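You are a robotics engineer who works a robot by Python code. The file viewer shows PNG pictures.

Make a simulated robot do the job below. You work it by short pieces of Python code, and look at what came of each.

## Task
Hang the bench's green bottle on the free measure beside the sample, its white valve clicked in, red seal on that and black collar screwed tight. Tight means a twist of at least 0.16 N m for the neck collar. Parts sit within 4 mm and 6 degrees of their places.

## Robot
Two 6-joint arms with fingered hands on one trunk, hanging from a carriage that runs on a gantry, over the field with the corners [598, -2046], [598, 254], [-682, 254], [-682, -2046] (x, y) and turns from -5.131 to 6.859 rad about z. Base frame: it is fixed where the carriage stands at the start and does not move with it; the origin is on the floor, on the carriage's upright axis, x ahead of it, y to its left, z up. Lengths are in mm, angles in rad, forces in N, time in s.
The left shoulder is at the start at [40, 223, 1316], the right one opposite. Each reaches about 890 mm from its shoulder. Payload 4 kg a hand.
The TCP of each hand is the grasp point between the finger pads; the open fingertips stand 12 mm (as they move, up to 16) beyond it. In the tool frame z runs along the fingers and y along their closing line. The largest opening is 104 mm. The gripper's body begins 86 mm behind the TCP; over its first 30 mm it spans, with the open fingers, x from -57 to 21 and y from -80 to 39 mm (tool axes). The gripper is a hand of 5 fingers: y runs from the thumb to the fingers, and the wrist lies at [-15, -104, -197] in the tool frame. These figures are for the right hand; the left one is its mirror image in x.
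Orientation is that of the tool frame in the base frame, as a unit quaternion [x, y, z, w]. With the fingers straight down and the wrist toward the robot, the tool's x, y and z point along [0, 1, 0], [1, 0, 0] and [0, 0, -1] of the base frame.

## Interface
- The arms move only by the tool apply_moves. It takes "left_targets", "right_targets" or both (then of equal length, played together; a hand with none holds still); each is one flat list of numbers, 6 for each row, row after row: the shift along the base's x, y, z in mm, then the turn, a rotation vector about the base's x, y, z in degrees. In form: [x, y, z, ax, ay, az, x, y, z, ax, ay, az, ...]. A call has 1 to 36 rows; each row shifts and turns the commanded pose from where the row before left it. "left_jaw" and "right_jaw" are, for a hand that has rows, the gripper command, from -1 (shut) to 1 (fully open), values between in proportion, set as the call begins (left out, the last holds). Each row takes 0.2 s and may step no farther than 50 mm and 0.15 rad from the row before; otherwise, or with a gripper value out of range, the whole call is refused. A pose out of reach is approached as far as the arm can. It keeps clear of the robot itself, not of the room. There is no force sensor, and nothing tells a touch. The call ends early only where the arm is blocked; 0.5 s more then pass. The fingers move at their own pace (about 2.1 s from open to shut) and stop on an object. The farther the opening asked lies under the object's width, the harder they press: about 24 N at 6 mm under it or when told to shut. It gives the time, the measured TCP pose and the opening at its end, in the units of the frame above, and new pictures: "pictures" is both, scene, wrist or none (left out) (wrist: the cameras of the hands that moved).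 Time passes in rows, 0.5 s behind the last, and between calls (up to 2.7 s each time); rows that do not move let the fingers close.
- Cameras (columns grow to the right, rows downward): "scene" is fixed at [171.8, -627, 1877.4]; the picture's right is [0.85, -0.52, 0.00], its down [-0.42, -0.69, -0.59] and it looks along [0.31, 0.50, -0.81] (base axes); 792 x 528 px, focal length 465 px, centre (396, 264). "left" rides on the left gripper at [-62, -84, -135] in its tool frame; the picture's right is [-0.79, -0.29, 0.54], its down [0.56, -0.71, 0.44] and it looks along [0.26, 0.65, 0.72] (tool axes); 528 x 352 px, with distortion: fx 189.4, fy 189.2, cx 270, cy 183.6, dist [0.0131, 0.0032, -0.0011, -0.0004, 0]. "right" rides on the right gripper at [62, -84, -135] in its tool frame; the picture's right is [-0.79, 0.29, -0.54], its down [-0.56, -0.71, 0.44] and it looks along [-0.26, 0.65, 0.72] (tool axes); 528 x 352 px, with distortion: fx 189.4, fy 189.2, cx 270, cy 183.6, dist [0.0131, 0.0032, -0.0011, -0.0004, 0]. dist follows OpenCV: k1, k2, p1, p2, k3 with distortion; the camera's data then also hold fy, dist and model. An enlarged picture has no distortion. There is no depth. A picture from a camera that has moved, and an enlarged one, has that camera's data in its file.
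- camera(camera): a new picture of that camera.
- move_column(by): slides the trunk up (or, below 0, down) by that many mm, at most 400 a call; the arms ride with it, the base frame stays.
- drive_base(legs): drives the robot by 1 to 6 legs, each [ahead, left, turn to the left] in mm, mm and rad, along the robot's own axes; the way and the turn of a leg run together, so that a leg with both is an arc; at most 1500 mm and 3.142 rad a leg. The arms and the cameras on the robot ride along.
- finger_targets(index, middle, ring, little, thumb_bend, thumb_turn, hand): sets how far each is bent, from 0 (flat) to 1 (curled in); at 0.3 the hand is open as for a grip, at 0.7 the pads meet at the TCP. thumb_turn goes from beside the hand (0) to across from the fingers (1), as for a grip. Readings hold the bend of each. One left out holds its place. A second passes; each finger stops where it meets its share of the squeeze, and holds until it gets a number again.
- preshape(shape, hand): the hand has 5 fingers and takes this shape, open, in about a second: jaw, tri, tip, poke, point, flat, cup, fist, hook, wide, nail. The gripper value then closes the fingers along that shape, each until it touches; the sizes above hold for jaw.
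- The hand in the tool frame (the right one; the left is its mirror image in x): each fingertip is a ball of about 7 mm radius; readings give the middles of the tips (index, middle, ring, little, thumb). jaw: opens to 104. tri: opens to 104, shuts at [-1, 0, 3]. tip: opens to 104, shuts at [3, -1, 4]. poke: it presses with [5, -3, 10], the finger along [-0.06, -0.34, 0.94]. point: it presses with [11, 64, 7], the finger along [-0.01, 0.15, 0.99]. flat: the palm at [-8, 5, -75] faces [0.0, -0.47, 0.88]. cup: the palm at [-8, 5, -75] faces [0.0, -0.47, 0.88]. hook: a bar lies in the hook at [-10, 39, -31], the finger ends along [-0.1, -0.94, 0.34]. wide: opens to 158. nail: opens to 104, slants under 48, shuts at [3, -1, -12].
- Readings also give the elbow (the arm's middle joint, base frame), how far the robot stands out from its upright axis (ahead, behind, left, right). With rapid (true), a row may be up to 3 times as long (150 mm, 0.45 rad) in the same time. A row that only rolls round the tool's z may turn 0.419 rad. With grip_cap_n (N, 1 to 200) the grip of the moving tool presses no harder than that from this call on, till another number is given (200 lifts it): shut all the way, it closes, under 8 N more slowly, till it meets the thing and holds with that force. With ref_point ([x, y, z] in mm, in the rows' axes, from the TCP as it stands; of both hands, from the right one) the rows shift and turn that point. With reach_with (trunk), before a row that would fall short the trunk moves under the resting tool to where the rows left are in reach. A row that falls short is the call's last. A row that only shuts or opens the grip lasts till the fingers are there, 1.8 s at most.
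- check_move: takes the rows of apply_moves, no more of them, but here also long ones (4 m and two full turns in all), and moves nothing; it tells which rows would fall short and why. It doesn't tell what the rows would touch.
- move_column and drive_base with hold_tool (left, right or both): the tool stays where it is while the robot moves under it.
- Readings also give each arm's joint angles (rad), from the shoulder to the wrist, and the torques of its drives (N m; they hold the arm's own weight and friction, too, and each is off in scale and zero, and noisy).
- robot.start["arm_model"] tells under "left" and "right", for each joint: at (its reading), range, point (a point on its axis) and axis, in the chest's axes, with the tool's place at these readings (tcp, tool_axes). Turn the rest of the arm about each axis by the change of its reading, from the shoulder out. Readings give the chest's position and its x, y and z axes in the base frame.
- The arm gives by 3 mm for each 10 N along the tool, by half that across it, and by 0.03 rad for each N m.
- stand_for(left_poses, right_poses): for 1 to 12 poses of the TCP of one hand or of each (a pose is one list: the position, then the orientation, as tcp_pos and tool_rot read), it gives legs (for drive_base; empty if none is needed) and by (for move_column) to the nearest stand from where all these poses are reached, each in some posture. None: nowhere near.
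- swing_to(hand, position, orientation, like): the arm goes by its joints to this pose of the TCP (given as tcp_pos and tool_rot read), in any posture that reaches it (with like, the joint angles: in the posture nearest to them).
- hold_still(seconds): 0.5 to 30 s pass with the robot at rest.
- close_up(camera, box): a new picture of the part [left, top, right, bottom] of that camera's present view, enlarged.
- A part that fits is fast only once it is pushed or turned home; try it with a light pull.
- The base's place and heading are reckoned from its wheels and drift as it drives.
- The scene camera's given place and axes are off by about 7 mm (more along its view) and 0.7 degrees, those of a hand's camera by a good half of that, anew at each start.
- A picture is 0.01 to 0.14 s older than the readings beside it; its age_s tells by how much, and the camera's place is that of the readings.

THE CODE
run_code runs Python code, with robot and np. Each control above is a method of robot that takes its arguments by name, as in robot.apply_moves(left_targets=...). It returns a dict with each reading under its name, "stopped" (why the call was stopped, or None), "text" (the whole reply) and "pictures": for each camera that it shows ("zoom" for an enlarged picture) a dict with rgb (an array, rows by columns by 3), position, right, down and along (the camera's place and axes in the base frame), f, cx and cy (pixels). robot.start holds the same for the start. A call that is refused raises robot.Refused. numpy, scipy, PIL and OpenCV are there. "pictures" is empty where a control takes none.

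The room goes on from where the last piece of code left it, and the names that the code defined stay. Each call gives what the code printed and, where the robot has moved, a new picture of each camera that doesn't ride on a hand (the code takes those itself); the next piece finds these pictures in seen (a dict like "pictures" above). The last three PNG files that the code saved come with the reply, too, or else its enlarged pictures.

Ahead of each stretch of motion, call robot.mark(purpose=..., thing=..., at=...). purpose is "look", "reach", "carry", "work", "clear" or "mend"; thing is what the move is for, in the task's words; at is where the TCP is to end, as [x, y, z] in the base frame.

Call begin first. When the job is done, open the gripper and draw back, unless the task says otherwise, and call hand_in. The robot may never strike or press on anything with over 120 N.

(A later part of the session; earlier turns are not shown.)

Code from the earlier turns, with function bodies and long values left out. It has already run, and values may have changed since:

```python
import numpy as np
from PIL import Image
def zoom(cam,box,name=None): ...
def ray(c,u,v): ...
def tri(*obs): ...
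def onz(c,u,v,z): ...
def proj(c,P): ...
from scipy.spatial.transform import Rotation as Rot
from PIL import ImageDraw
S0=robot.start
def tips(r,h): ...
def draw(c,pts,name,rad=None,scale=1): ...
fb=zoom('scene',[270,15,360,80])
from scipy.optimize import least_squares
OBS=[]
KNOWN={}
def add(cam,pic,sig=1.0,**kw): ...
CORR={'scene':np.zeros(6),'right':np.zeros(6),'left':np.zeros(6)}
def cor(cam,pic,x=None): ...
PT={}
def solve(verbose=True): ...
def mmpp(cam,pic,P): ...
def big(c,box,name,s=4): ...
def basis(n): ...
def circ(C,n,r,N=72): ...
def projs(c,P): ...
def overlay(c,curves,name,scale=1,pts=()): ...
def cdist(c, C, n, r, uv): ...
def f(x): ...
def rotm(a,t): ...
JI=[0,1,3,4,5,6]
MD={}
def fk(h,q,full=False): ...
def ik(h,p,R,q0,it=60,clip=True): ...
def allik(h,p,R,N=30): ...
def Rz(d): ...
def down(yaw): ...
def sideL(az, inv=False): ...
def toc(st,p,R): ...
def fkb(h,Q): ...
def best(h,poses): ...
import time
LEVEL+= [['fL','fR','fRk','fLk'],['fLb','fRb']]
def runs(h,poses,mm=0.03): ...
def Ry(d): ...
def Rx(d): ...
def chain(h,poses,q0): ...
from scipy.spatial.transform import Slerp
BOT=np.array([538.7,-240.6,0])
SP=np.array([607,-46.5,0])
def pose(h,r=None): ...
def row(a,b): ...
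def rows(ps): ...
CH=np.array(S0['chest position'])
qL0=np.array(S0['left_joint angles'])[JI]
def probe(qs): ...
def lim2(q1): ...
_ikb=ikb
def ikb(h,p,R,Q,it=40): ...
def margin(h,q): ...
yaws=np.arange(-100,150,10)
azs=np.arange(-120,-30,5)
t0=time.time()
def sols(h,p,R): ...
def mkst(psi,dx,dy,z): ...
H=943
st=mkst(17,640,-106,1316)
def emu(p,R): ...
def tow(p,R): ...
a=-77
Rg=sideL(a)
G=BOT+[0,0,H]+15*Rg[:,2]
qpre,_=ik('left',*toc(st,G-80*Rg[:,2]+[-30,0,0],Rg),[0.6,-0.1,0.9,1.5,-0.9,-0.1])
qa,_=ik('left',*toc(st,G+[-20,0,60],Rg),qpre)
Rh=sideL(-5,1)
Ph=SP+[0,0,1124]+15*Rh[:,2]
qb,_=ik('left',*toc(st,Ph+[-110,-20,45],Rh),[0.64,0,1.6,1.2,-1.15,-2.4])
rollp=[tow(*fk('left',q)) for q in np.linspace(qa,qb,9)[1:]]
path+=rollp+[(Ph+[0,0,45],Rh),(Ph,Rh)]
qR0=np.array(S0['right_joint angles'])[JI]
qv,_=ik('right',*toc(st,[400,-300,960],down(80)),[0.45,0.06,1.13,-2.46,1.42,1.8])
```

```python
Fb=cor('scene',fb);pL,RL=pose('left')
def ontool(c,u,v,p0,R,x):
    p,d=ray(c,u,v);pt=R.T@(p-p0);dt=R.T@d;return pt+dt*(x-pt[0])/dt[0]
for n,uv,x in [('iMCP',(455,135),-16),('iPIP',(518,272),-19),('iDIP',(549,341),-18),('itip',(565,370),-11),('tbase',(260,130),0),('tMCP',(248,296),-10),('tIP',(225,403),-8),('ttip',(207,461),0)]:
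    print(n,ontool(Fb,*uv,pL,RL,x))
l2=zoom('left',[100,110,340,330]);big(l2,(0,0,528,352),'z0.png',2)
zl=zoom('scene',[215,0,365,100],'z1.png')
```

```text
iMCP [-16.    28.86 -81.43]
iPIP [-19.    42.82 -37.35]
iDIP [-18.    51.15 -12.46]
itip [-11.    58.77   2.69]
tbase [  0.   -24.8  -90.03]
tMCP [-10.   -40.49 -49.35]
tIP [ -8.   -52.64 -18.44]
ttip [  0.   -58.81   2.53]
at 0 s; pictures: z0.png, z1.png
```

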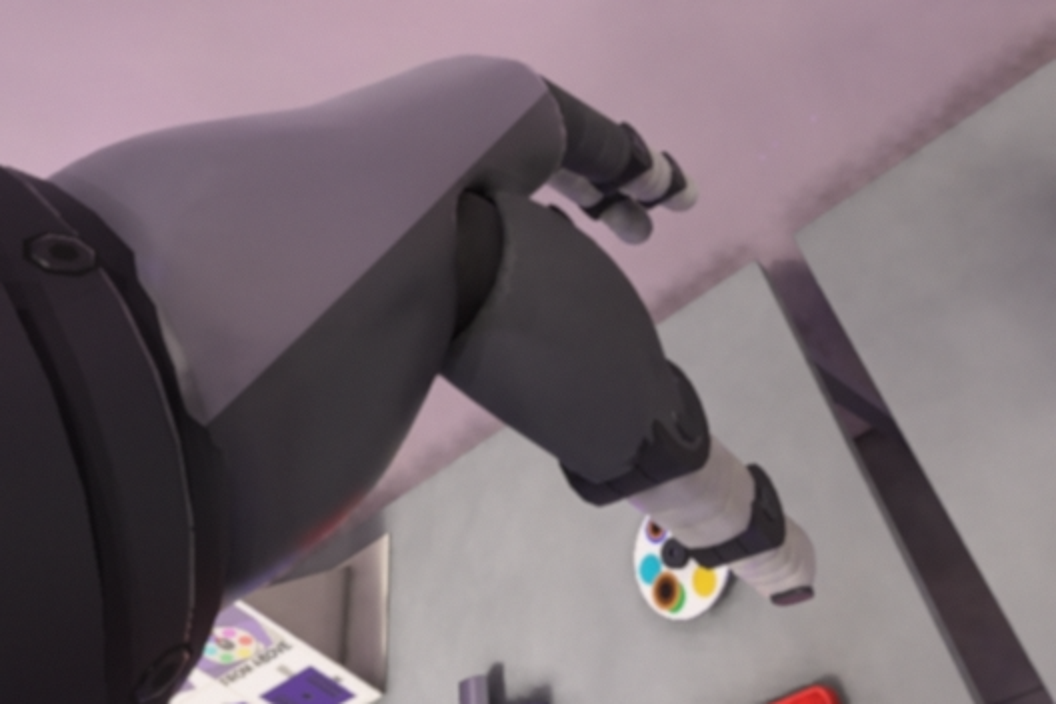

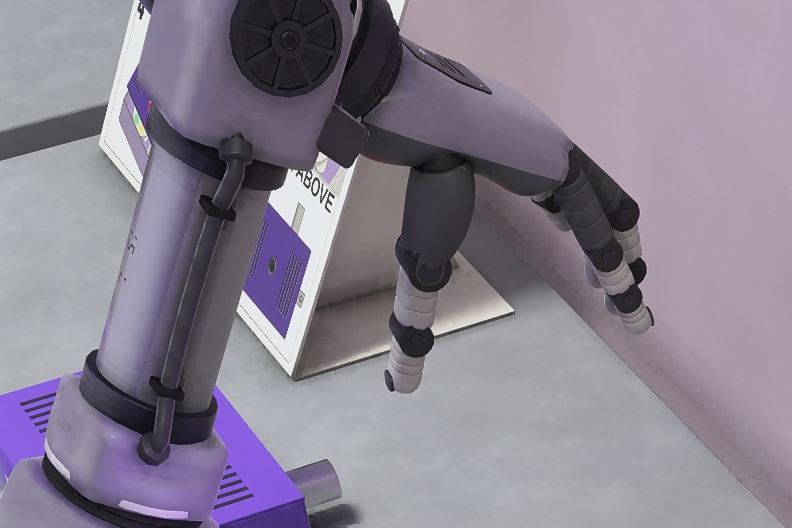

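```python
st=mkst(17,640,-112,1316);th=np.radians(17);c=1/np.tan(th/2)
leg=[float(th/2*(c*st[0]+st[1])),float(th/2*(-st[0]+c*st[1])),float(th)];print(st,leg)
robot.mark(purpose='reach',thing='white valve',at=[441,-256,832])
LAST=robot.drive_base(legs=[leg]);print(LAST['text'])
```

```text
[-106.08 -320.61 1316.     17.  ] [-152.86501298063982, -302.5188422499272, 0.29670597283903605]
clock: 2.5
left_tcp_pos: [336.6, 256.3, 1233.2]
left_tool_rot: [0.596, 0.803, 0.0, 0.0]
left_opening: 103.4
left_shape: jaw
left_bend: [0.3, 0.3, 0.3, 0.3, 0.3, 0.98]
left_fingertips: [[-11.2, 58.0, 3.0], [9.9, 59.5, 4.7], [31.0, 60.1, -0.1], [54.3, 54.6, -17.7], [0.3, -58.7, 2.0]]
left_joint angles: [0.983, 0.463, 0.0, 1.665, 0.48, -1.991, 0.047]
left_joint torques: [18.9, 4.46, 0.13, 5.97, -0.45, 0.95, 0.05]
left_elbow: [83.0, 133.9, 1169.5]
right_tcp_pos: [192.4, -557.4, 1340.6]
right_tool_rot: [0.595, 0.803, 0.0, 0.001]
right_opening: 103.4
right_shape: jaw
right_bend: [0.3, 0.3, 0.3, 0.3, 0.3, 0.98]
right_fingertips: [[10.4, 57.7, 3.0], [-10.8, 59.0, 3.5], [-31.7, 59.0, 0.5], [-55.0, 55.5, -18.0], [0.5, -59.7, 2.2]]
right_joint angles: [1.112, 1.656, 0.0, 2.353, -1.176, 1.84, -2.327]
right_joint torques: [2.0, 6.05, -0.09, -4.75, 0.03, -0.48, 0.06]
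right_elbow: [81.2, -853.3, 1355.7]
trunk travel left (down, up): [-489.0, 311.0]
robot x, y, heading: [-110.2, -316.1, 0.292]
stands out: [668.0, 94.0, 487.0, 638.0]
chest position: [-107.4, -321.5, 1316.4]
chest axes: [[0.9568, 0.2909, -0.0001], [-0.2909, 0.9568, -0.0002], [0.0001, 0.0003, 1.0]]
at 2 s; pictures: scene
```

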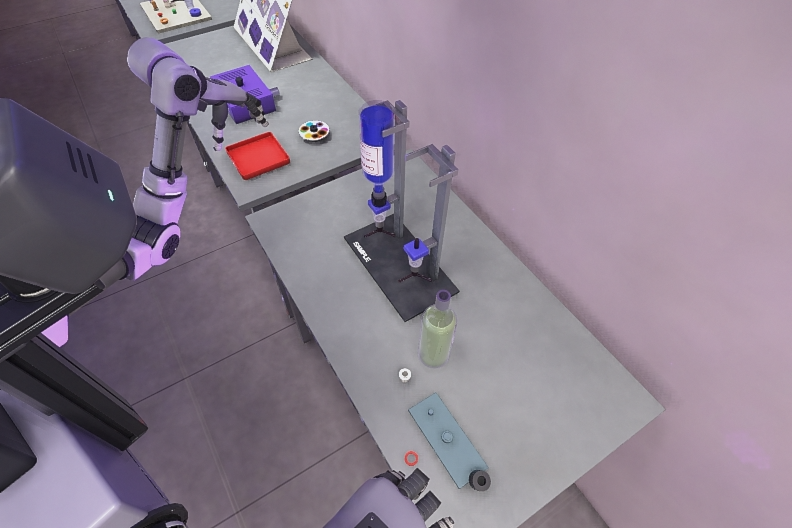

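```python
S1=LAST
st=np.array([*S1['chest position'],np.degrees(np.arctan2(S1['chest axes'][0][1],S1['chest axes'][0][0]))]);print(st)
def up(c,name,s=2): big(c,(0,0,c['rgb'].shape[1],c['rgb'].shape[0]),name,s)
def view(cam,P,half,name=None,s=2):
    # enlarged picture round a point (half = half height in px of the plain view)
    c=robot.camera(camera=cam)['pictures'][cam];u,v=proj(cor(cam,c),P);Hh,W=c['rgb'].shape[:2]
    l=int(np.clip(u-1.5*half,0,W-3*half));t=int(np.clip(v-half,0,Hh-2*half))
    z=zoom(cam,[l,t,int(l+3*half),int(t+2*half)])
    if name: up(z,name,s if cam!='scene' else 1)
    return z
g1=zoom('scene',[195,90,285,160]);draw(cor('scene',g1),tips(S1,'left'),'z0.png',7)
r=robot.camera(camera='right')['pictures']['right'];up(r,'z1.png')
l=robot.camera(camera='left')['pictures']['left'];up(l,'z2.png')
```

```text
[-107.4  -321.5  1316.4    16.91]
at 2 s; pictures: z0.png, z1.png, z2.png
```

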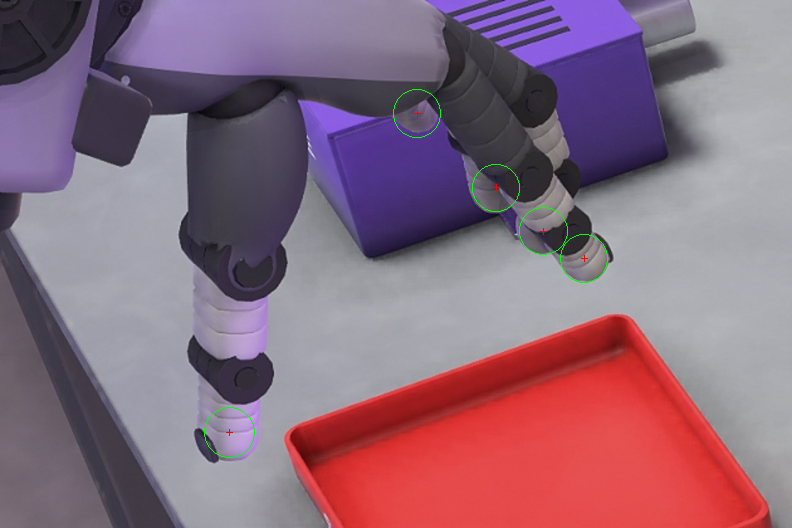

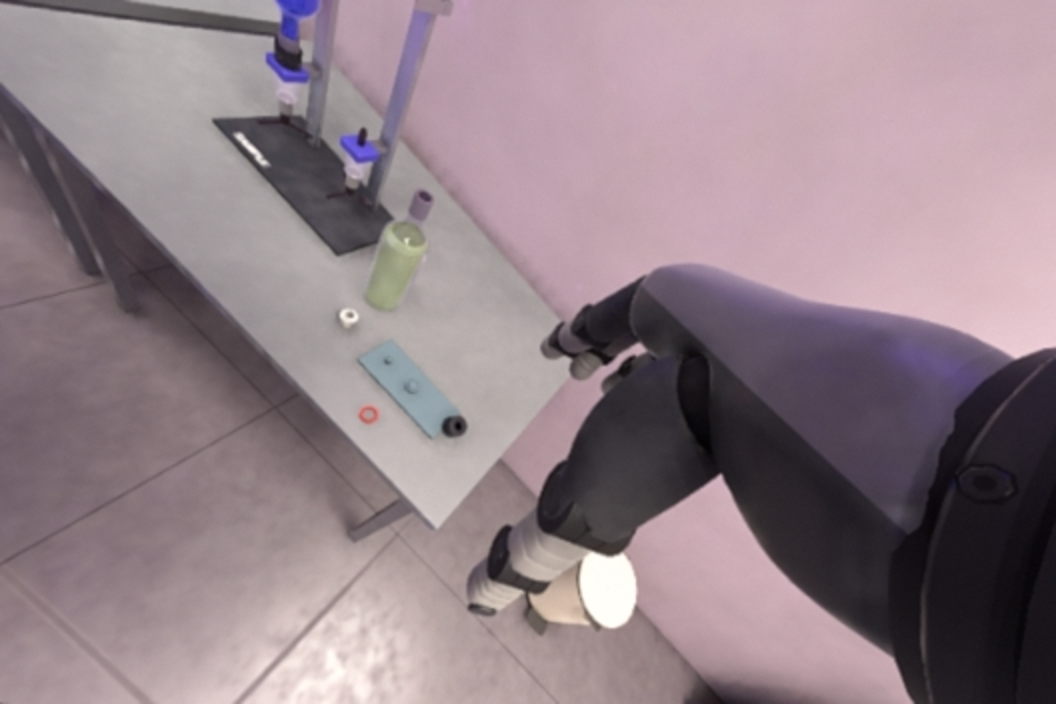

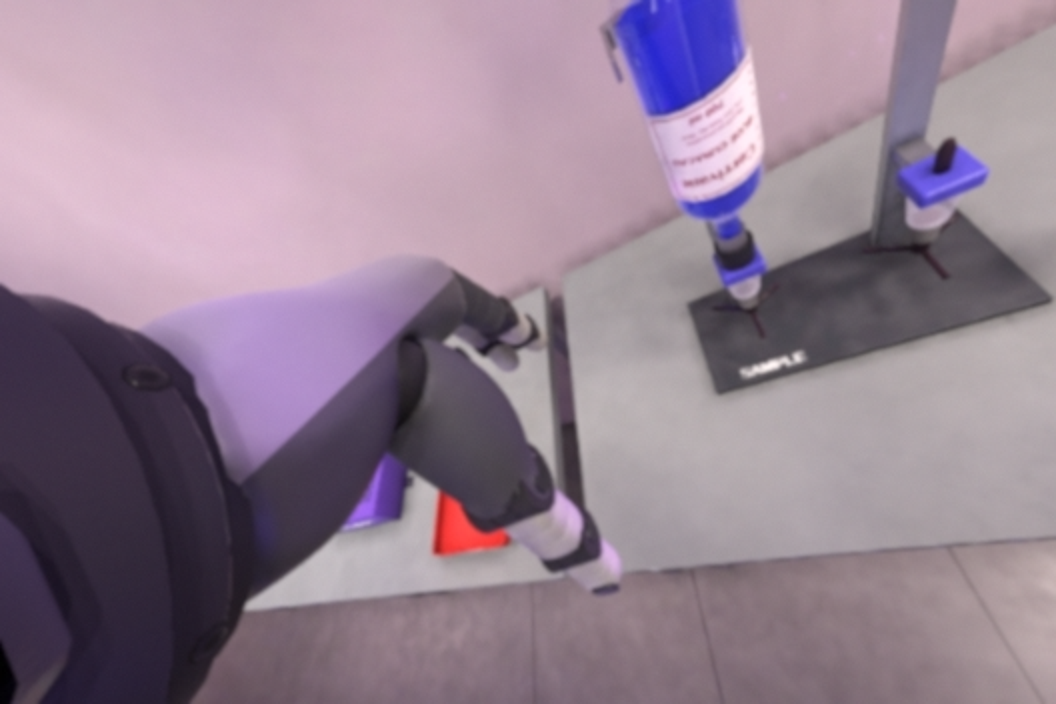

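```python
def shown(cam,z,names,name,s=2):
    c=cor(cam,z);im=Image.fromarray(z['rgb']);im=im.resize((im.width*s,im.height*s),Image.BICUBIC);d=ImageDraw.Draw(im)
    for n in names:
        u,v=(proj(c,PT[n] if n in PT else KNOWN[n])+0.5)*s
        if 0<u<im.width and 0<v<im.height:
            d.ellipse([u-1.5,v-1.5,u+1.5,v+1.5],fill=(0,255,0));print(n,int(round(u)),int(round(v)),end='; ')
    print();im.save(name)
r1=zoom('right',[130,145,265,235]);shown('right',r1,PT,'z0.png')
r2=zoom('right',[100,45,235,135]);shown('right',r2,PT,'z1.png')
l1=zoom('left',[335,60,528,205]);shown('left',l1,PT,'z2.png')
```

```text
collar 769 531; pc1 506 190; pc2 376 268; pc3 666 581; pc4 777 483; peg1 497 269; peg2 591 370; seal 419 483; valve 344 92; 
bl1 543 190; bl3 690 239; btop 869 409; sc1 529 635; sc2 794 546; sc3 54 119; spike 635 146; st1 489 413; st2 675 447; 
bl1 682 189; bl3 754 54; sc1 980 429; sc2 734 186; sc3 184 661; spike 733 44; st1 738 375; st2 758 222;
at 2 s; pictures: z0.png, z1.png, z2.png
```

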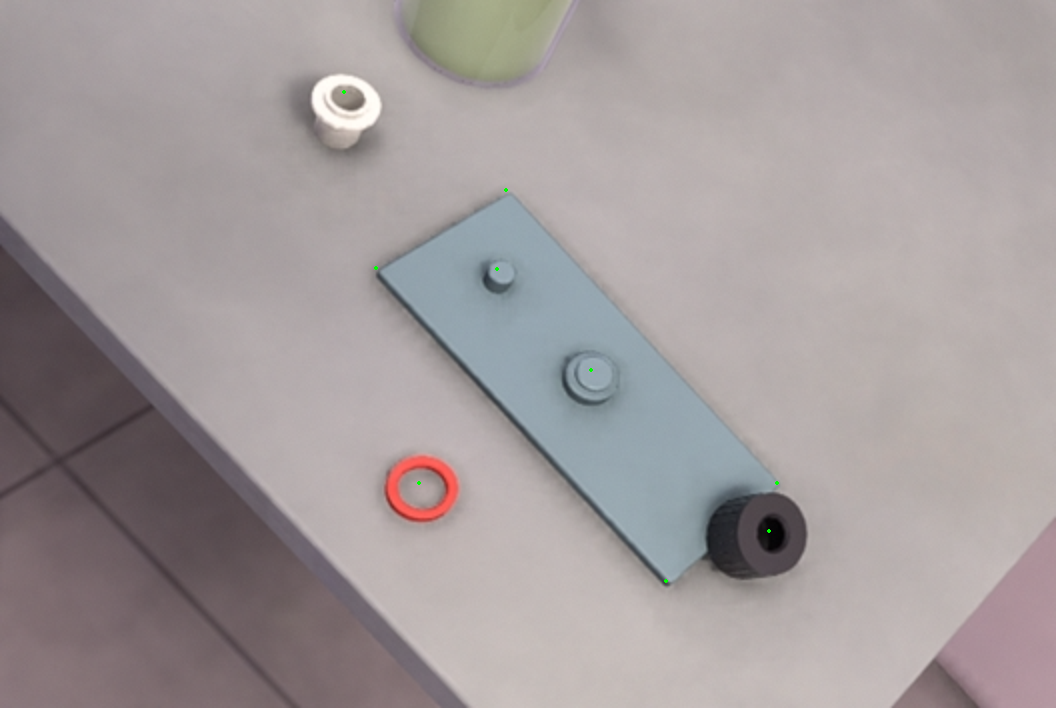

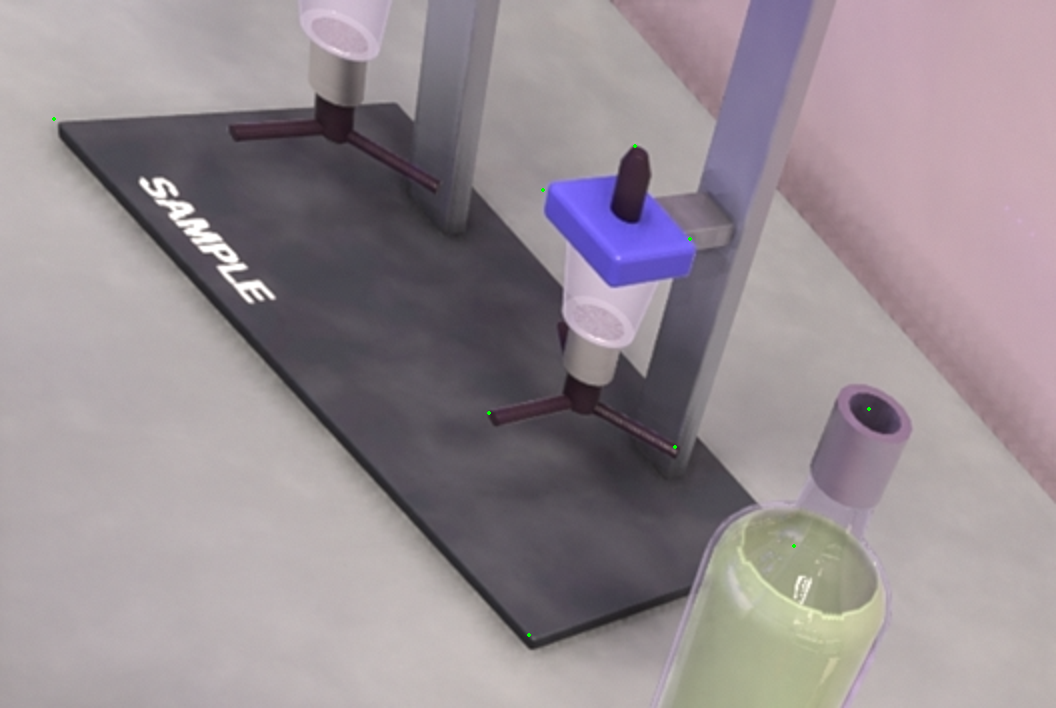

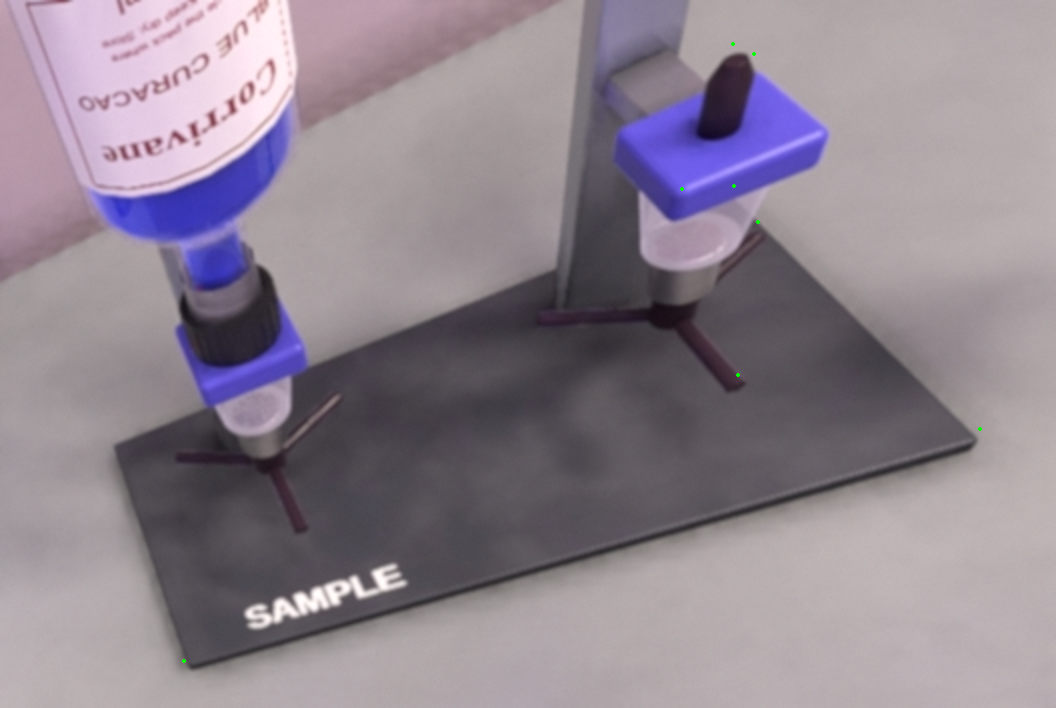

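```python
def add2(cam,pic,sig=0.8,s=2,**kw): add(cam,pic,sig,**{k:((u+.5)/s-.5,(v+.5)/s-.5) for k,(u,v) in kw.items()})
add2('right',r1,valve=(348,97),pc1=(510,194),pc2=(378,272),pc3=(668,581),peg1=(501,273),peg2=(594,374),seal=(423,487),collar=(772,535))
add2('right',r2,btop=(874,412),sc1=(532,641),sc3=(59,123),spike=(636,151),st1=(491,418),st2=(677,452))
add2('left',l1,sc1=(975,438),sc3=(190,663),spike=(739,60),st1=(735,386),st2=(761,234))
OBS[:]=[o for o in OBS if o[2] not in ('bl1','bl3')]
t1=tips(S1,'left');KNOWN.update(lt1=t1[4],li1=t1[0]);add('scene',g1,3,lt1=(231,436),li1=(584,258))
VIEW={}
def vkey(cam,pic): return (cam,)+tuple(np.round(pic['position'],1))
def solve(verbose=True,only=None):
    names=sorted({o[2] for o in OBS if o[2] not in KNOWN});vk=sorted({vkey(o[0],o[1]) for o in OBS if o[0]!='scene'})
    x0=[CORR['scene'],CORR['right'],CORR['left']]+[VIEW.get(k,np.zeros(6)) for k in vk];n0=18+6*len(vk)
    for n in names:
        ob=[(cor(o[0],o[1]),o[3],o[4]) for o in OBS if o[2]==n]
        x0.append(PT[n] if n in PT else (tri(*ob)[0] if len(ob)>1 else onz(*ob[0],850)))
    x0=np.concatenate(x0);groups={}
    for o in OBS: groups.setdefault(id(o[1]),[]).append(o)
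    def res(x,det=False):
        C={'scene':x[:6],'right':x[6:12],'left':x[12:18]};Vv=dict(zip(vk,x[18:n0].reshape(-1,6)));P=dict(zip(names,x[n0:].reshape(-1,3)));P.update(KNOWN)
        r=[];dd=[]
        for g in groups.values():
            cam,pic=g[0][:2];c=cor(cam,pic,C[cam]+(Vv[vkey(cam,pic)] if cam!='scene' else 0))
            e=(projs(c,np.array([P[o[2]] for o in g]))-np.array([o[3:5] for o in g]))/np.array([[o[5]] for o in g]);r.append(e.ravel());dd+=list(zip(g,e))
        if det: return dd
        r+= [C['scene']/[7,7,12,.7,.7,.7],C['right']/[2,2,3,.4,.4,.4],C['left']/[2,2,3,.4,.4,.4]]+[v/[.6,.6,.6,.06,.06,.06] for v in Vv.values()]
        for g in LEVEL:
            z=np.array([P[n][2] for n in g]);r.append((z-z.mean())/0.3)
        return np.concatenate(r)
    s=least_squares(res,x0,loss='soft_l1',f_scale=2,x_scale='jac',max_nfev=25);x=s.x
    CORR['scene'],CORR['right'],CORR['left']=x[:6],x[6:12],x[12:18];VIEW.update(dict(zip(vk,x[18:n0].reshape(-1,6))))
    PT.update(dict(zip(names,x[n0:].reshape(-1,3))))
    if verbose:
        for k in CORR: print(k,np.round(CORR[k],2).tolist())
        for k in vk: print(k[0],np.array(k[1:]),np.round(VIEW[k],2).tolist())
        print('; '.join(f'{n} {np.round(PT[n],1).tolist()}' for n in names if only is None or n in only))
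        for o,r in res(x,True):
            if np.abs(r).max()>2: print('big',o[0],o[2],r*o[5])
solve()
```

```text
scene [2.14, -5.55, 4.75, 0.43, 0.67, 0.14]
right [0.41, -0.06, -1.91, 0.01, -0.31, -0.17]
left [-4.51, 0.8, -5.83, -0.53, 0.03, 0.19]
left [ 273.8  173.8 1367.1] [-0.16, -0.09, -0.23, -0.0, 0.01, -0.01]
left [ 509.2  362.1 1367.4] [-0.11, 0.17, 0.06, -0.01, -0.01, 0.01]
right [  93.4 -522.8 1475.2] [-0.22, -0.22, -0.15, 0.02, -0.02, 0.01]
right [ 132.2 -250.3 1477.1] [0.26, 0.22, 0.07, -0.02, 0.01, -0.01]
btop [539.7, -240.6, 1074.6]; collar [450.1, -539.8, 830.8]; fL [595.7, -4.6, 1244.8]; fLb [595.1, -5.1, 1230.1]; fLk [663.0, -1.9, 1244.8]; fR [595.7, -93.1, 1244.8]; fRb [595.3, -93.8, 1230.0]; fRk [649.6, -93.7, 1244.7]; pR [665.2, -62.2, 1257.6]; pc1 [484.8, -326.5, 807.6]; pc2 [407.1, -327.1, 807.6]; pc3 [406.4, -524.0, 807.6]; pc4 [484.6, -524.9, 807.6]; peg1 [447.2, -359.7, 816.2]; peg2 [446.7, -425.1, 817.0]; post [672.6, -44.9, 1254.3]; sc1 [528.2, -124.3, 808.8]; sc2 [704.9, -125.5, 808.9]; sc3 [528.4, 212.5, 809.0]; seal [354.6, -419.1, 805.6]; spike [607.1, -45.5, 1012.8]; st1 [557.5, -45.2, 869.8]; st2 [631.7, -89.3, 870.0]; valve [442.4, -256.4, 832.9]
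at 2 s; pictures: none, as the robot has not moved
```

```python
l3=zoom('left',[200,140,380,310]);draw(cor('left',l3),tips(S1,'left'),'z0.png',7,2)
r3=zoom('right',[180,140,360,320]);draw(cor('right',r3),tips(S1,'right'),'z1.png',7,2)
for cam,z in (('left',l3),('right',r3)): print((projs(cor(cam,z),tips(S1,cam))+.5)*2)
```

```text
[[440.93 123.29]
 [382.1  167.15]
 [312.64 200.84]
 [206.37 237.18]
 [578.89 608.73]]
[[556.94 130.4 ]
 [615.36 170.95]
 [676.94 206.98]
 [783.19 235.68]
 [424.07 604.5 ]]
at 2 s; pictures: z0.png, z1.png
```

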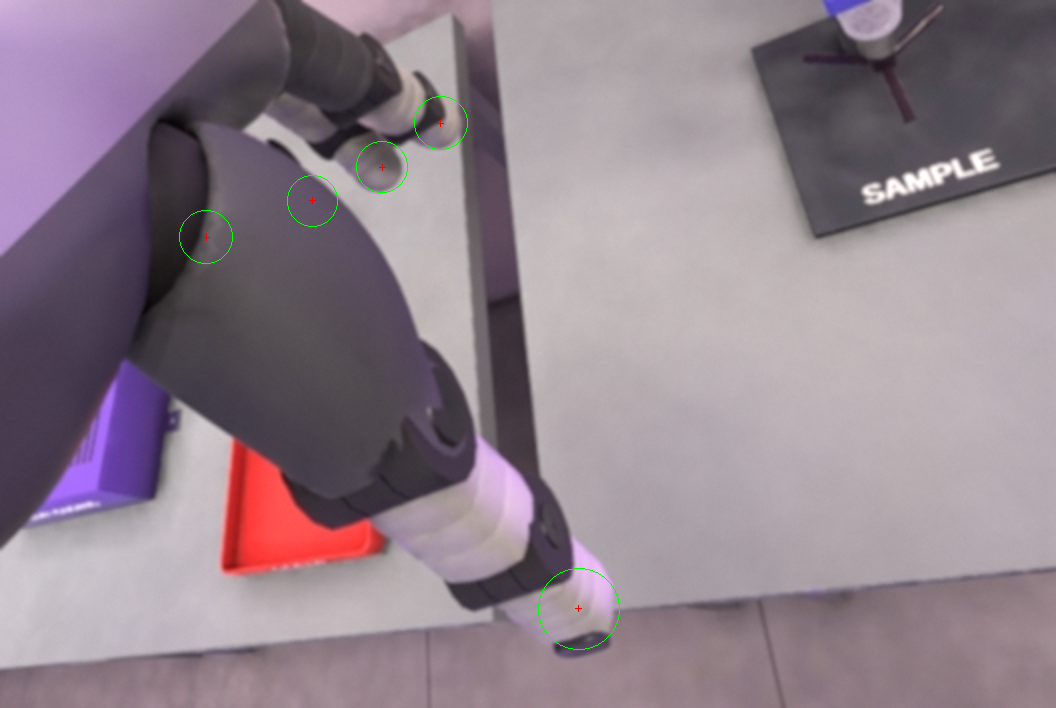

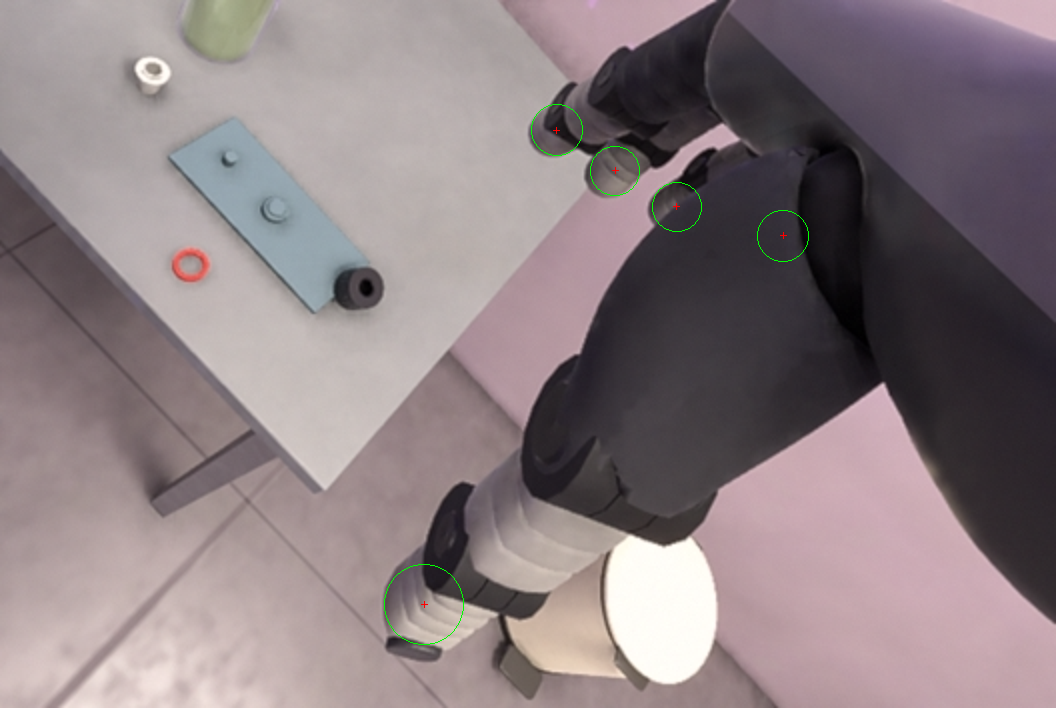

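```python
KNOWN.update(lm1=t1[1]);add2('left',l3,1.2,li1=(436,124),lm1=(381,167),lt1=(574,610))
solve(False)
Pv=np.array([400,-300,950.]);Rv=down(62)
qv,ok=ik('right',*toc(st,Pv,Rv),[0.36,0.16,1.71,-2.41,1.7,2.25]);print(qv,ok,margin('right',qv))
for qq in np.linspace(qR0,qv,7): print(tow(*fk('right',qq))[0])
def like(qq): return [float(x) for x in [qq[0],qq[1],0,qq[2],qq[3],qq[4],qq[5]]]
def quat(R): return Rot.from_matrix(R).as_quat().tolist()
robot.mark(purpose='reach',thing='white valve',at=[442,-256,830])
LAST=robot.preshape(shape='tri',hand='right');print(LAST['right_fingertips'],LAST['right_bend'],LAST['right_opening'])
LAST=robot.swing_to(hand='right',position=Pv.tolist(),orientation=quat(Rv),like=like(qv));print(LAST['text'])
r=robot.camera(camera='right')['pictures']['right'];up(r,'z1.png')
```

```text
[ 0.27  0.15  1.82 -2.55  1.58  2.51] True 0.3094066515446352
[ 190.67 -557.64 1339.93]
[ 274.87 -496.63 1343.76]
[ 367.19 -454.29 1331.62]
[ 447.42 -433.55 1276.16]
[ 484.83 -414.25 1173.14]
[ 463.81 -372.32 1052.05]
[ 400. -300.  950.]
[[10.4, 57.7, 3.0], [-10.8, 59.0, 3.5], [-26.1, -6.8, -52.1], [-42.3, -9.6, -57.0], [0.5, -59.7, 2.2]] [0.3, 0.3, 0.93, 0.92, 0.3, 0.98] 103.9
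clock: 9.0
left_tcp_pos: [336.3, 256.2, 1233.4]
left_tool_rot: [0.596, 0.803, 0.0, 0.0]
left_opening: 103.4
left_shape: jaw
left_bend: [0.3, 0.3, 0.3, 0.3, 0.3, 0.98]
left_fingertips: [[-11.2, 58.0, 3.0], [9.9, 59.5, 4.7], [31.0, 60.1, -0.1], [54.3, 54.6, -17.7], [0.3, -58.7, 2.0]]
left_joint angles: [0.983, 0.463, 0.0, 1.665, 0.48, -1.993, 0.045]
left_joint torques: [19.15, 5.14, 0.03, 4.95, -0.3, 1.04, 0.12]
left_elbow: [80.2, 129.7, 1172.9]
right_tcp_pos: [400.1, -298.9, 949.9]
right_tool_rot: [0.242, 0.97, 0.002, -0.001]
right_opening: 103.9
right_shape: tri
right_bend: [0.3, 0.3, 0.95, 0.96, 0.3, 0.98]
right_fingertips: [[10.4, 57.7, 3.0], [-10.8, 59.0, 3.5], [-26.1, -6.7, -55.1], [-42.7, -10.3, -61.4], [-0.3, -60.2, 2.5]]
right_joint angles: [0.271, 0.154, 0.0, 1.826, -2.55, 1.585, 2.517]
right_joint torques: [11.72, 1.71, -0.11, 6.24, 1.19, -0.65, 0.03]
right_elbow: [125.6, -538.7, 998.0]
trunk travel left (down, up): [-489.0, 311.0]
robot x, y, heading: [-110.3, -316.6, 0.292]
stands out: [668.0, 94.0, 487.0, 330.0]
chest position: [-107.6, -321.6, 1316.2]
chest axes: [[0.9567, 0.2911, -0.0001], [-0.2911, 0.9567, 0.0001], [0.0001, -0.0001, 1.0]]
at 9 s; pictures: scene, z1.png
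```

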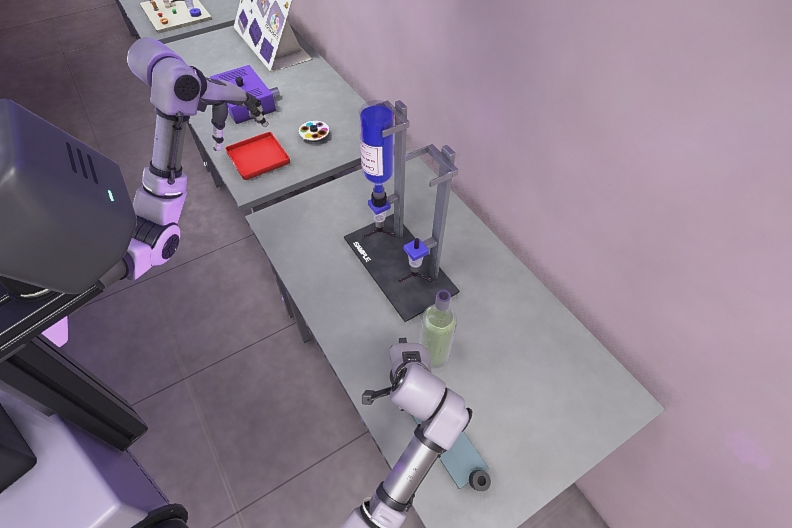

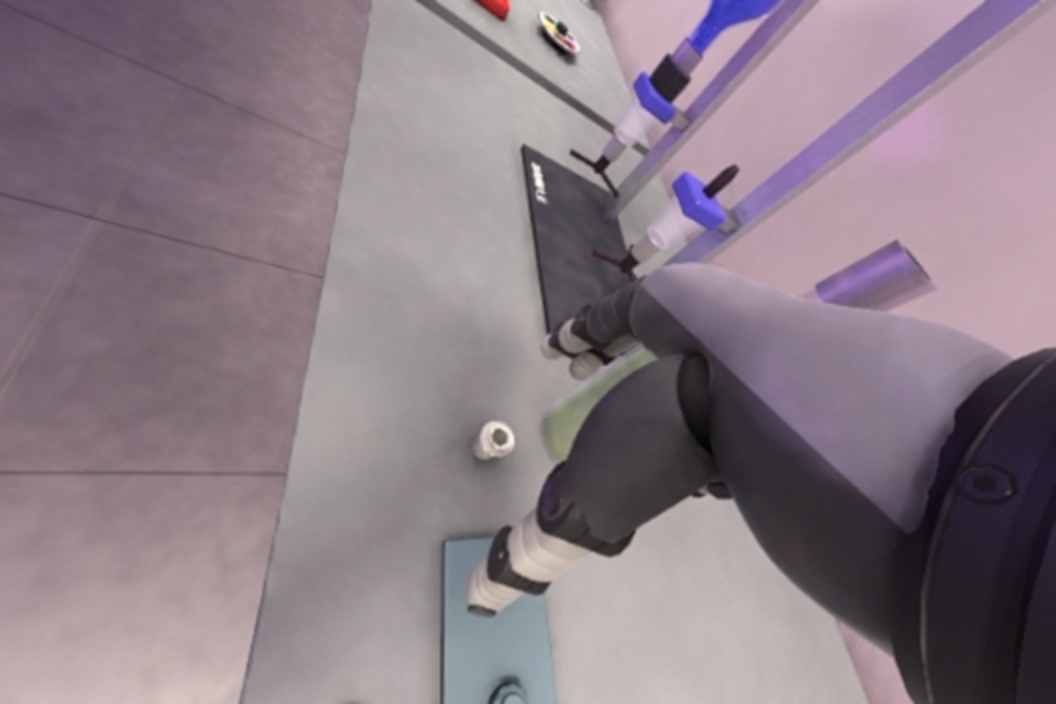

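```python
S2=LAST
v1=view('right',PT['valve']-[0,0,10],29,'z0.png')
n1=view('right',PT['btop']-[0,0,15],32,'z1.png')
m1=view('right',[607,40,1010],55,'z2.png')
for z,n in((v1,'valve'),(n1,'btop'),(m1,'spike')): print(n,(proj(cor('right',z),PT[n])+.5)*2)
```

```text
valve [572.11 340.17]
btop [764.36 250.72]
spike [641.83 513.51]
at 9 s; pictures: z0.png, z1.png, z2.png
```

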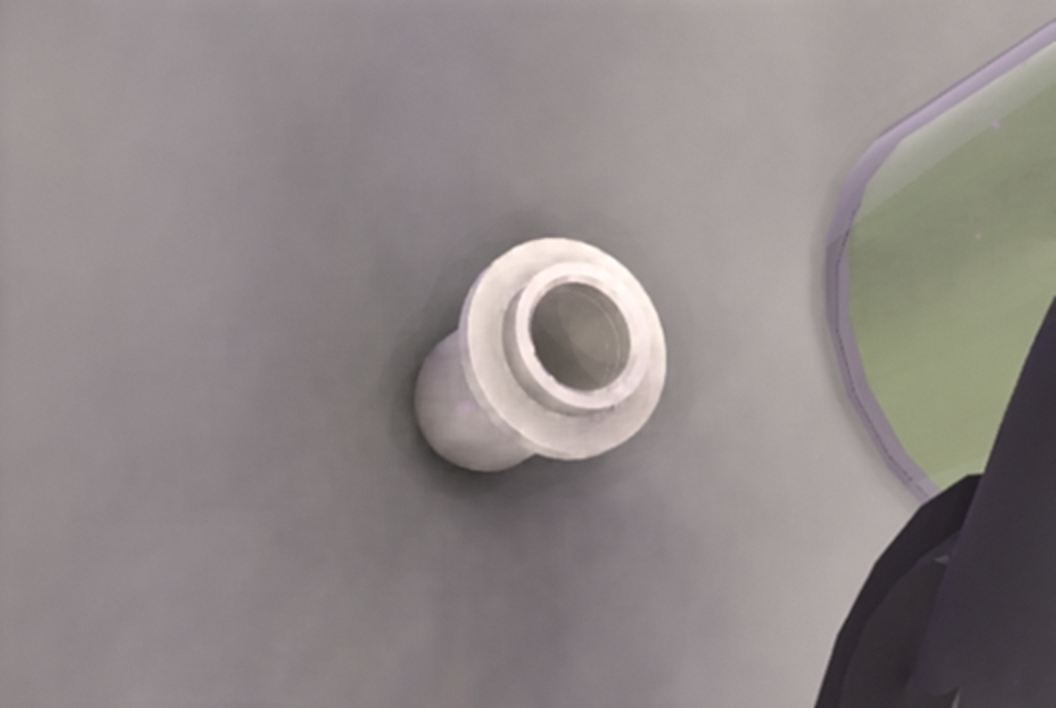

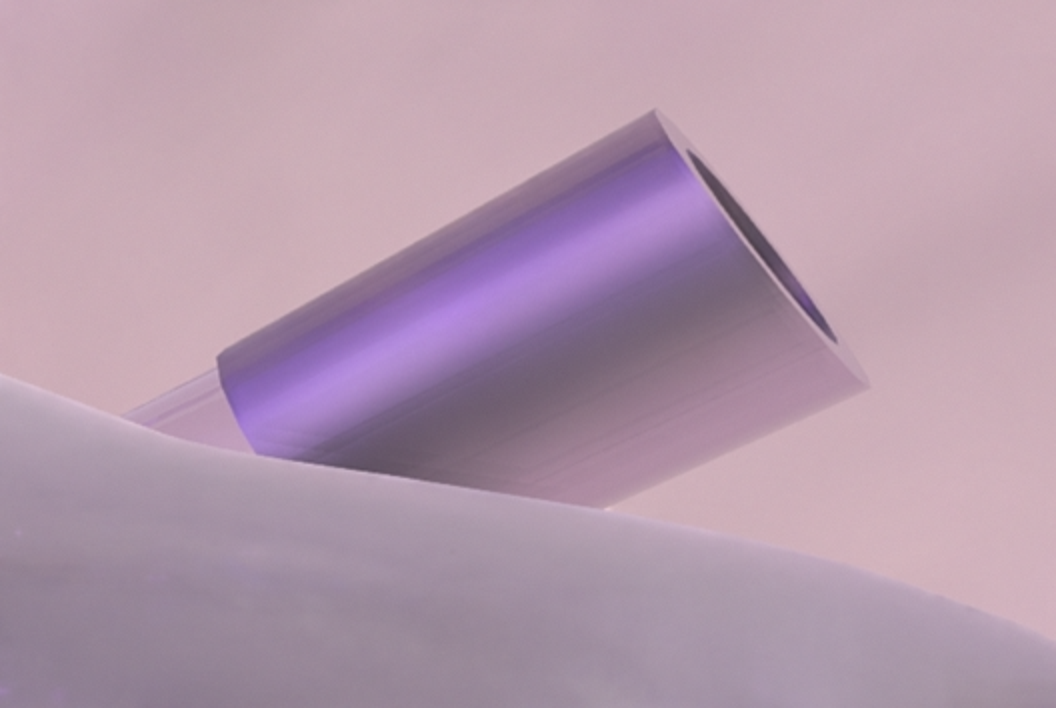

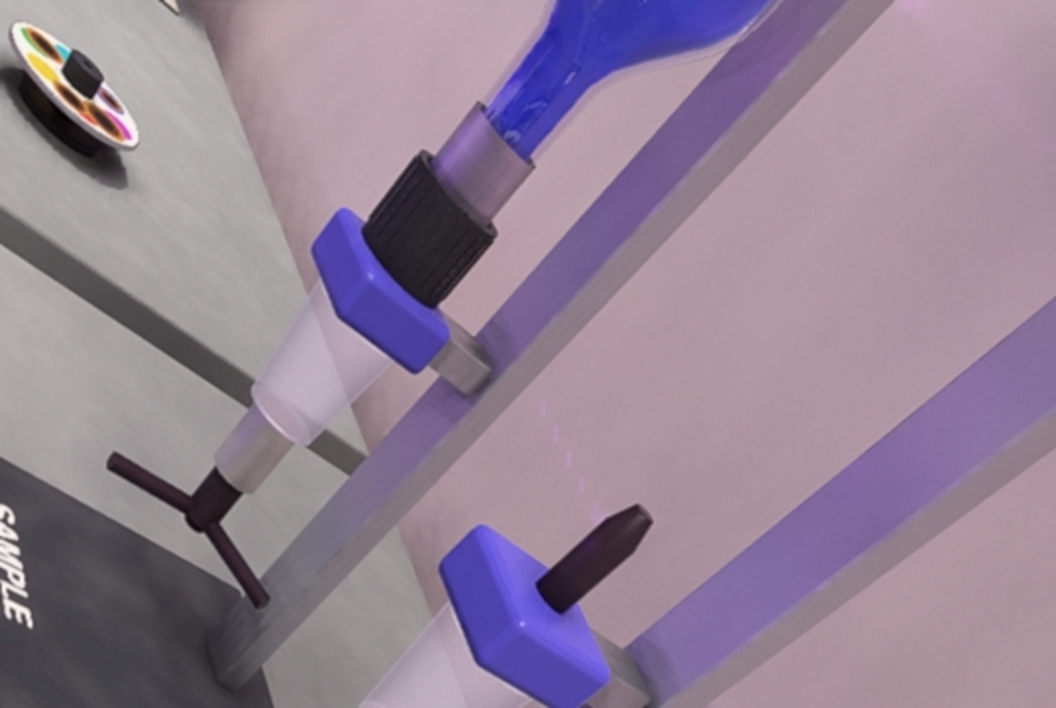

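```python
add2('right',v1,1.0,valve=(580,336));add2('right',n1,1.5,btop=(762,246));add2('right',m1,1.0,spike=(645,512))
solve(only=['valve','btop','spike','seal','collar','pc1','sc1'])
def corv(cam,pic): return cor(cam,pic,CORR[cam]+VIEW.get(vkey(cam,pic),0))
def h2(uv,s=2): return [((u+.5)/s-.5,(v+.5)/s-.5) for u,v in uv]
def fitz(c,xy,uv,z0,r0,fixr=False):
    s=least_squares(lambda x:cdist(c,np.array([xy[0],xy[1],x[0]]),[0,0,1],r0 if fixr else x[1],uv),[z0,r0]);return np.round(s.x,2),np.round(np.abs(s.fun).max(),2)
c=corv('right',v1);xy=PT['valve']
print('flange top',fitz(c,xy,h2([(555,238),(666,362),(575,458),(467,335),(630,273),(640,430),(495,412),(490,268)]),828,14.5))
print('flange bottom',fitz(c,xy,h2([(459,335),(467,385),(492,421)]),826,14.5,True))
print('stub top',fitz(c,xy,h2([(573,262),(646,345),(590,409),(516,328)]),833,9.7))
print('bore',fitz(c,xy,h2([(575,281),(630,340),(586,391),(530,330)]),833,7.2))
print('shank bottom',fitz(c,xy,h2([(415,400),(432,448),(485,471),(430,352),(520,462)]),803,9.7))
c=corv('right',n1);xy=PT['btop']
print('neck top',fitz(c,xy,h2([(655,109),(870,386)]),1075,14.5),'sleeve end',fitz(c,xy,h2([(217,357),(228,405),(256,453)]),1040,14.5,True))
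def zaxis(c,xy,u,v):
    p,d=ray(c,u,v);t=((np.array(xy[:2])-p[:2])@d[:2])/(d[:2]@d[:2]);X=p+t*d;return round(X[2],1),round(float(np.linalg.norm(X[:2]-xy[:2])),1)
c=corv('right',m1);mid=lambda a,b:h2([((a[0]+b[0])/2,(a[1]+b[1])/2)])[0]
print('spike base',zaxis(c,PT['spike'],*mid((538,584),(569,610))))
sxy=PT['spike']+[0,176,0]
for n,a,b in (('collar seat',(364,232),(437,305)),('collar rim',(423,150),(497,233)),('sleeve end',(479,101),(535,167))): print(n,zaxis(c,sxy,*mid(a,b)))
```

```text
scene [1.63, -5.38, 4.95, 0.46, 0.71, 0.1]
right [0.04, 0.29, -1.93, 0.07, -0.27, -0.16]
left [-3.76, 0.73, -5.73, -0.5, 0.03, 0.12]
left [ 273.8  173.8 1367.1] [-0.15, -0.11, -0.21, 0.0, 0.01, -0.01]
left [ 509.2  362.1 1367.4] [-0.1, 0.17, 0.04, -0.01, -0.01, 0.02]
right [  93.4 -522.8 1475.2] [-0.2, -0.27, -0.07, 0.02, -0.01, 0.01]
right [ 132.2 -250.3 1477.1] [0.39, 0.13, 0.13, -0.01, 0.02, -0.01]
right [ 305.4 -344.6 1086.5] [-0.17, 0.16, -0.14, -0.0, -0.01, -0.0]
btop [540.2, -240.3, 1074.4]; collar [450.6, -539.7, 831.4]; pc1 [485.3, -326.6, 808.2]; sc1 [528.5, -124.5, 809.8]; seal [355.1, -419.1, 806.1]; spike [607.1, -45.8, 1013.5]; valve [442.7, -256.6, 833.9]
flange top (array([830.6 ,  14.48]), np.float64(0.44))
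flange bottom (array([828.48,  14.5 ]), np.float64(0.17))
stub top (array([834.52,   9.54]), np.float64(0.2))
bore (array([834.14,   7.25]), np.float64(0.05))
shank bottom (array([804.19,   9.8 ]), np.float64(0.24))
neck top (array([1073.91,   17.94]), np.float64(0.0)) sleeve end (array([1038.7,   14.5]), np.float64(0.43))
spike base (np.float64(982.7), 0.9)
collar seat (np.float64(982.4), 1.1)
collar rim (np.float64(1010.2), 1.7)
sleeve end (np.float64(1029.8), 1.4)
at 9 s; pictures: none, as the robot has not moved
```

```python
from scipy.interpolate import PchipInterpolator
from scipy.spatial.transform import RotationSpline
CMD={'left':pose('left'),'right':(Pv.copy(),Rv.copy())}
def curve(ws,v,w):
    d=np.array([max(np.linalg.norm(b[0]-a[0])/v,np.linalg.norm(Rot.from_matrix(b[1]@a[1].T).as_rotvec())/w,1e-3) for a,b in zip(ws[:-1],ws[1:])])
    s=np.r_[0,np.cumsum(d)];P=PchipInterpolator(s,np.array([x[0] for x in ws]));S=Slerp(s,Rot.from_matrix(np.array([x[1] for x in ws])))
    return s[-1],(lambda t:(P(min(t,1)*s[-1]),S(min(t,1)*s[-1]).as_matrix()))
def ease(n):
    wts=np.minimum(1,np.minimum((np.arange(n)+1)/2,(n-np.arange(n))/2.5)) if n>3 else np.ones(n);return np.cumsum(wts)/wts.sum()
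def plan(left=None,right=None,v=40,w=0.12,n=None):
    cs={h:curve([CMD[h]]+[(np.array(p,float),R) for p,R in ws],v,w) for h,ws in (('left',left),('right',right)) if ws}
    L=max(c[0] for c in cs.values());n=n or max(1,int(np.ceil(L+(1.2 if L>3 else 0))))
    while True:
        ps={h:[CMD[h]]+[c[1](t) for t in ease(n)] for h,c in cs.items()};rw={h:np.array(rows(p)).reshape(-1,6) for h,p in ps.items()}
        if all(np.linalg.norm(x[:,:3],axis=1).max()<49 and np.linalg.norm(x[:,3:],axis=1).max()<8.5 for x in rw.values()): return ps,rw
        n+=1
def show(r):
    for h in ('left','right'):
        p,R=pose(h,r);print(h,'at',p,'err',p-CMD[h][0],'rot err',Rot.from_matrix(R@CMD[h][1].T).as_rotvec(degrees=True),'open',r[h+'_opening'],'q',np.array(r[h+'_joint angles'])[JI])
    print('t',r['clock'],'stopped',r['stopped'],'chest',r['chest position'])
def go(left=None,right=None,v=40,w=0.12,n=None,check=False,pad=0,**kw):
    global LAST
    ps,rw=plan(left,right,v,w,n);a={h+'_targets':[float(x) for x in np.r_[rw[h].ravel(),np.zeros(6*pad)]] for h in rw}
    t=robot.check_move(**a)['text']
    if check or 'short' in t: print(len(next(iter(rw.values()))),'rows;',t);return None
    LAST=robot.apply_moves(**a,**kw)
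    for h in ps: CMD[h]=ps[h][-1]
    show(LAST)
    if LAST['stopped']: print(LAST['text'])
    return LAST
def jaw(mm): return float(np.clip(mm/52-1,-1,1))
RV=down(52)@Ry(-3)@Rx(-1.5);VALVE=np.array([442.7,-256.6,829.4])
GV=VALVE-RV@np.array([-1,0.8,3.8]);print(GV)
BOT=np.array([540.2,-240.3,0]);Rg=sideL(-77);G=BOT+[0,0,942]+2*Rg[:,2]
PRE=G-68*Rg[:,2]+[-12,0,0]
qpre,_=ik('left',*toc(st,PRE,Rg),[0.6,-0.1,0.9,1.5,-0.9,-0.1]);print(qpre)
lp=[tow(*fk('left',qq)) for qq in np.linspace(qL0,qpre,8)[1:]]
lp=[(p-[20*np.sin(np.pi*(i+1)/7),0,0],R) for i,(p,R) in enumerate(lp)]
for p,R in lp: print(p)
robot.mark(purpose='reach',thing='white valve',at=GV.tolist())
go(left=lp[:4],right=[(GV+[-12,-14,65],RV),(GV+[0,0,22],RV)],right_jaw=jaw(46))
print(LAST['right_fingertips'])
v2=view('right',VALVE+[0,0,8],45,'z0.png');l=robot.camera(camera='left')['pictures']['left'];up(l,'z1.png')
```

```text
[ 441.2  -256.57  833.12]
[ 0.55 -0.11  0.95  1.53 -0.93 -0.08]
[ 384.51  205.28 1174.39]
[ 421.46  141.29 1119.68]
[ 449.03   71.21 1072.52]
[ 470.09    0.89 1033.82]
[ 487.27  -65.01 1001.82]
[ 501.91 -123.97  972.73]
[ 513.35 -175.99  942.  ]
left at [ 471.5    1.2 1032.9] err [ 1.41  0.31 -0.92] rot err [-0.12 -0.01 -0.21] open 103.5 q [ 0.67  0.16  1.36  1.1  -1.41  0.01]
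right at [ 440.6 -256.5  855.3] err [-0.6   0.07  0.18] rot err [0.3  0.14 0.16] open 45.9 q [ 0.25  0.    1.55 -2.78  1.22  2.49]
t 11.6 stopped None chest [-107.4, -321.8, 1316.2]
[[7.8, 29.8, 4.1], [-9.8, 30.6, 4.4], [-26.1, -6.7, -55.1], [-41.7, -9.0, -61.3], [0.0, -30.9, 2.9]]
at 12 s; pictures: scene, z0.png, z1.png
```

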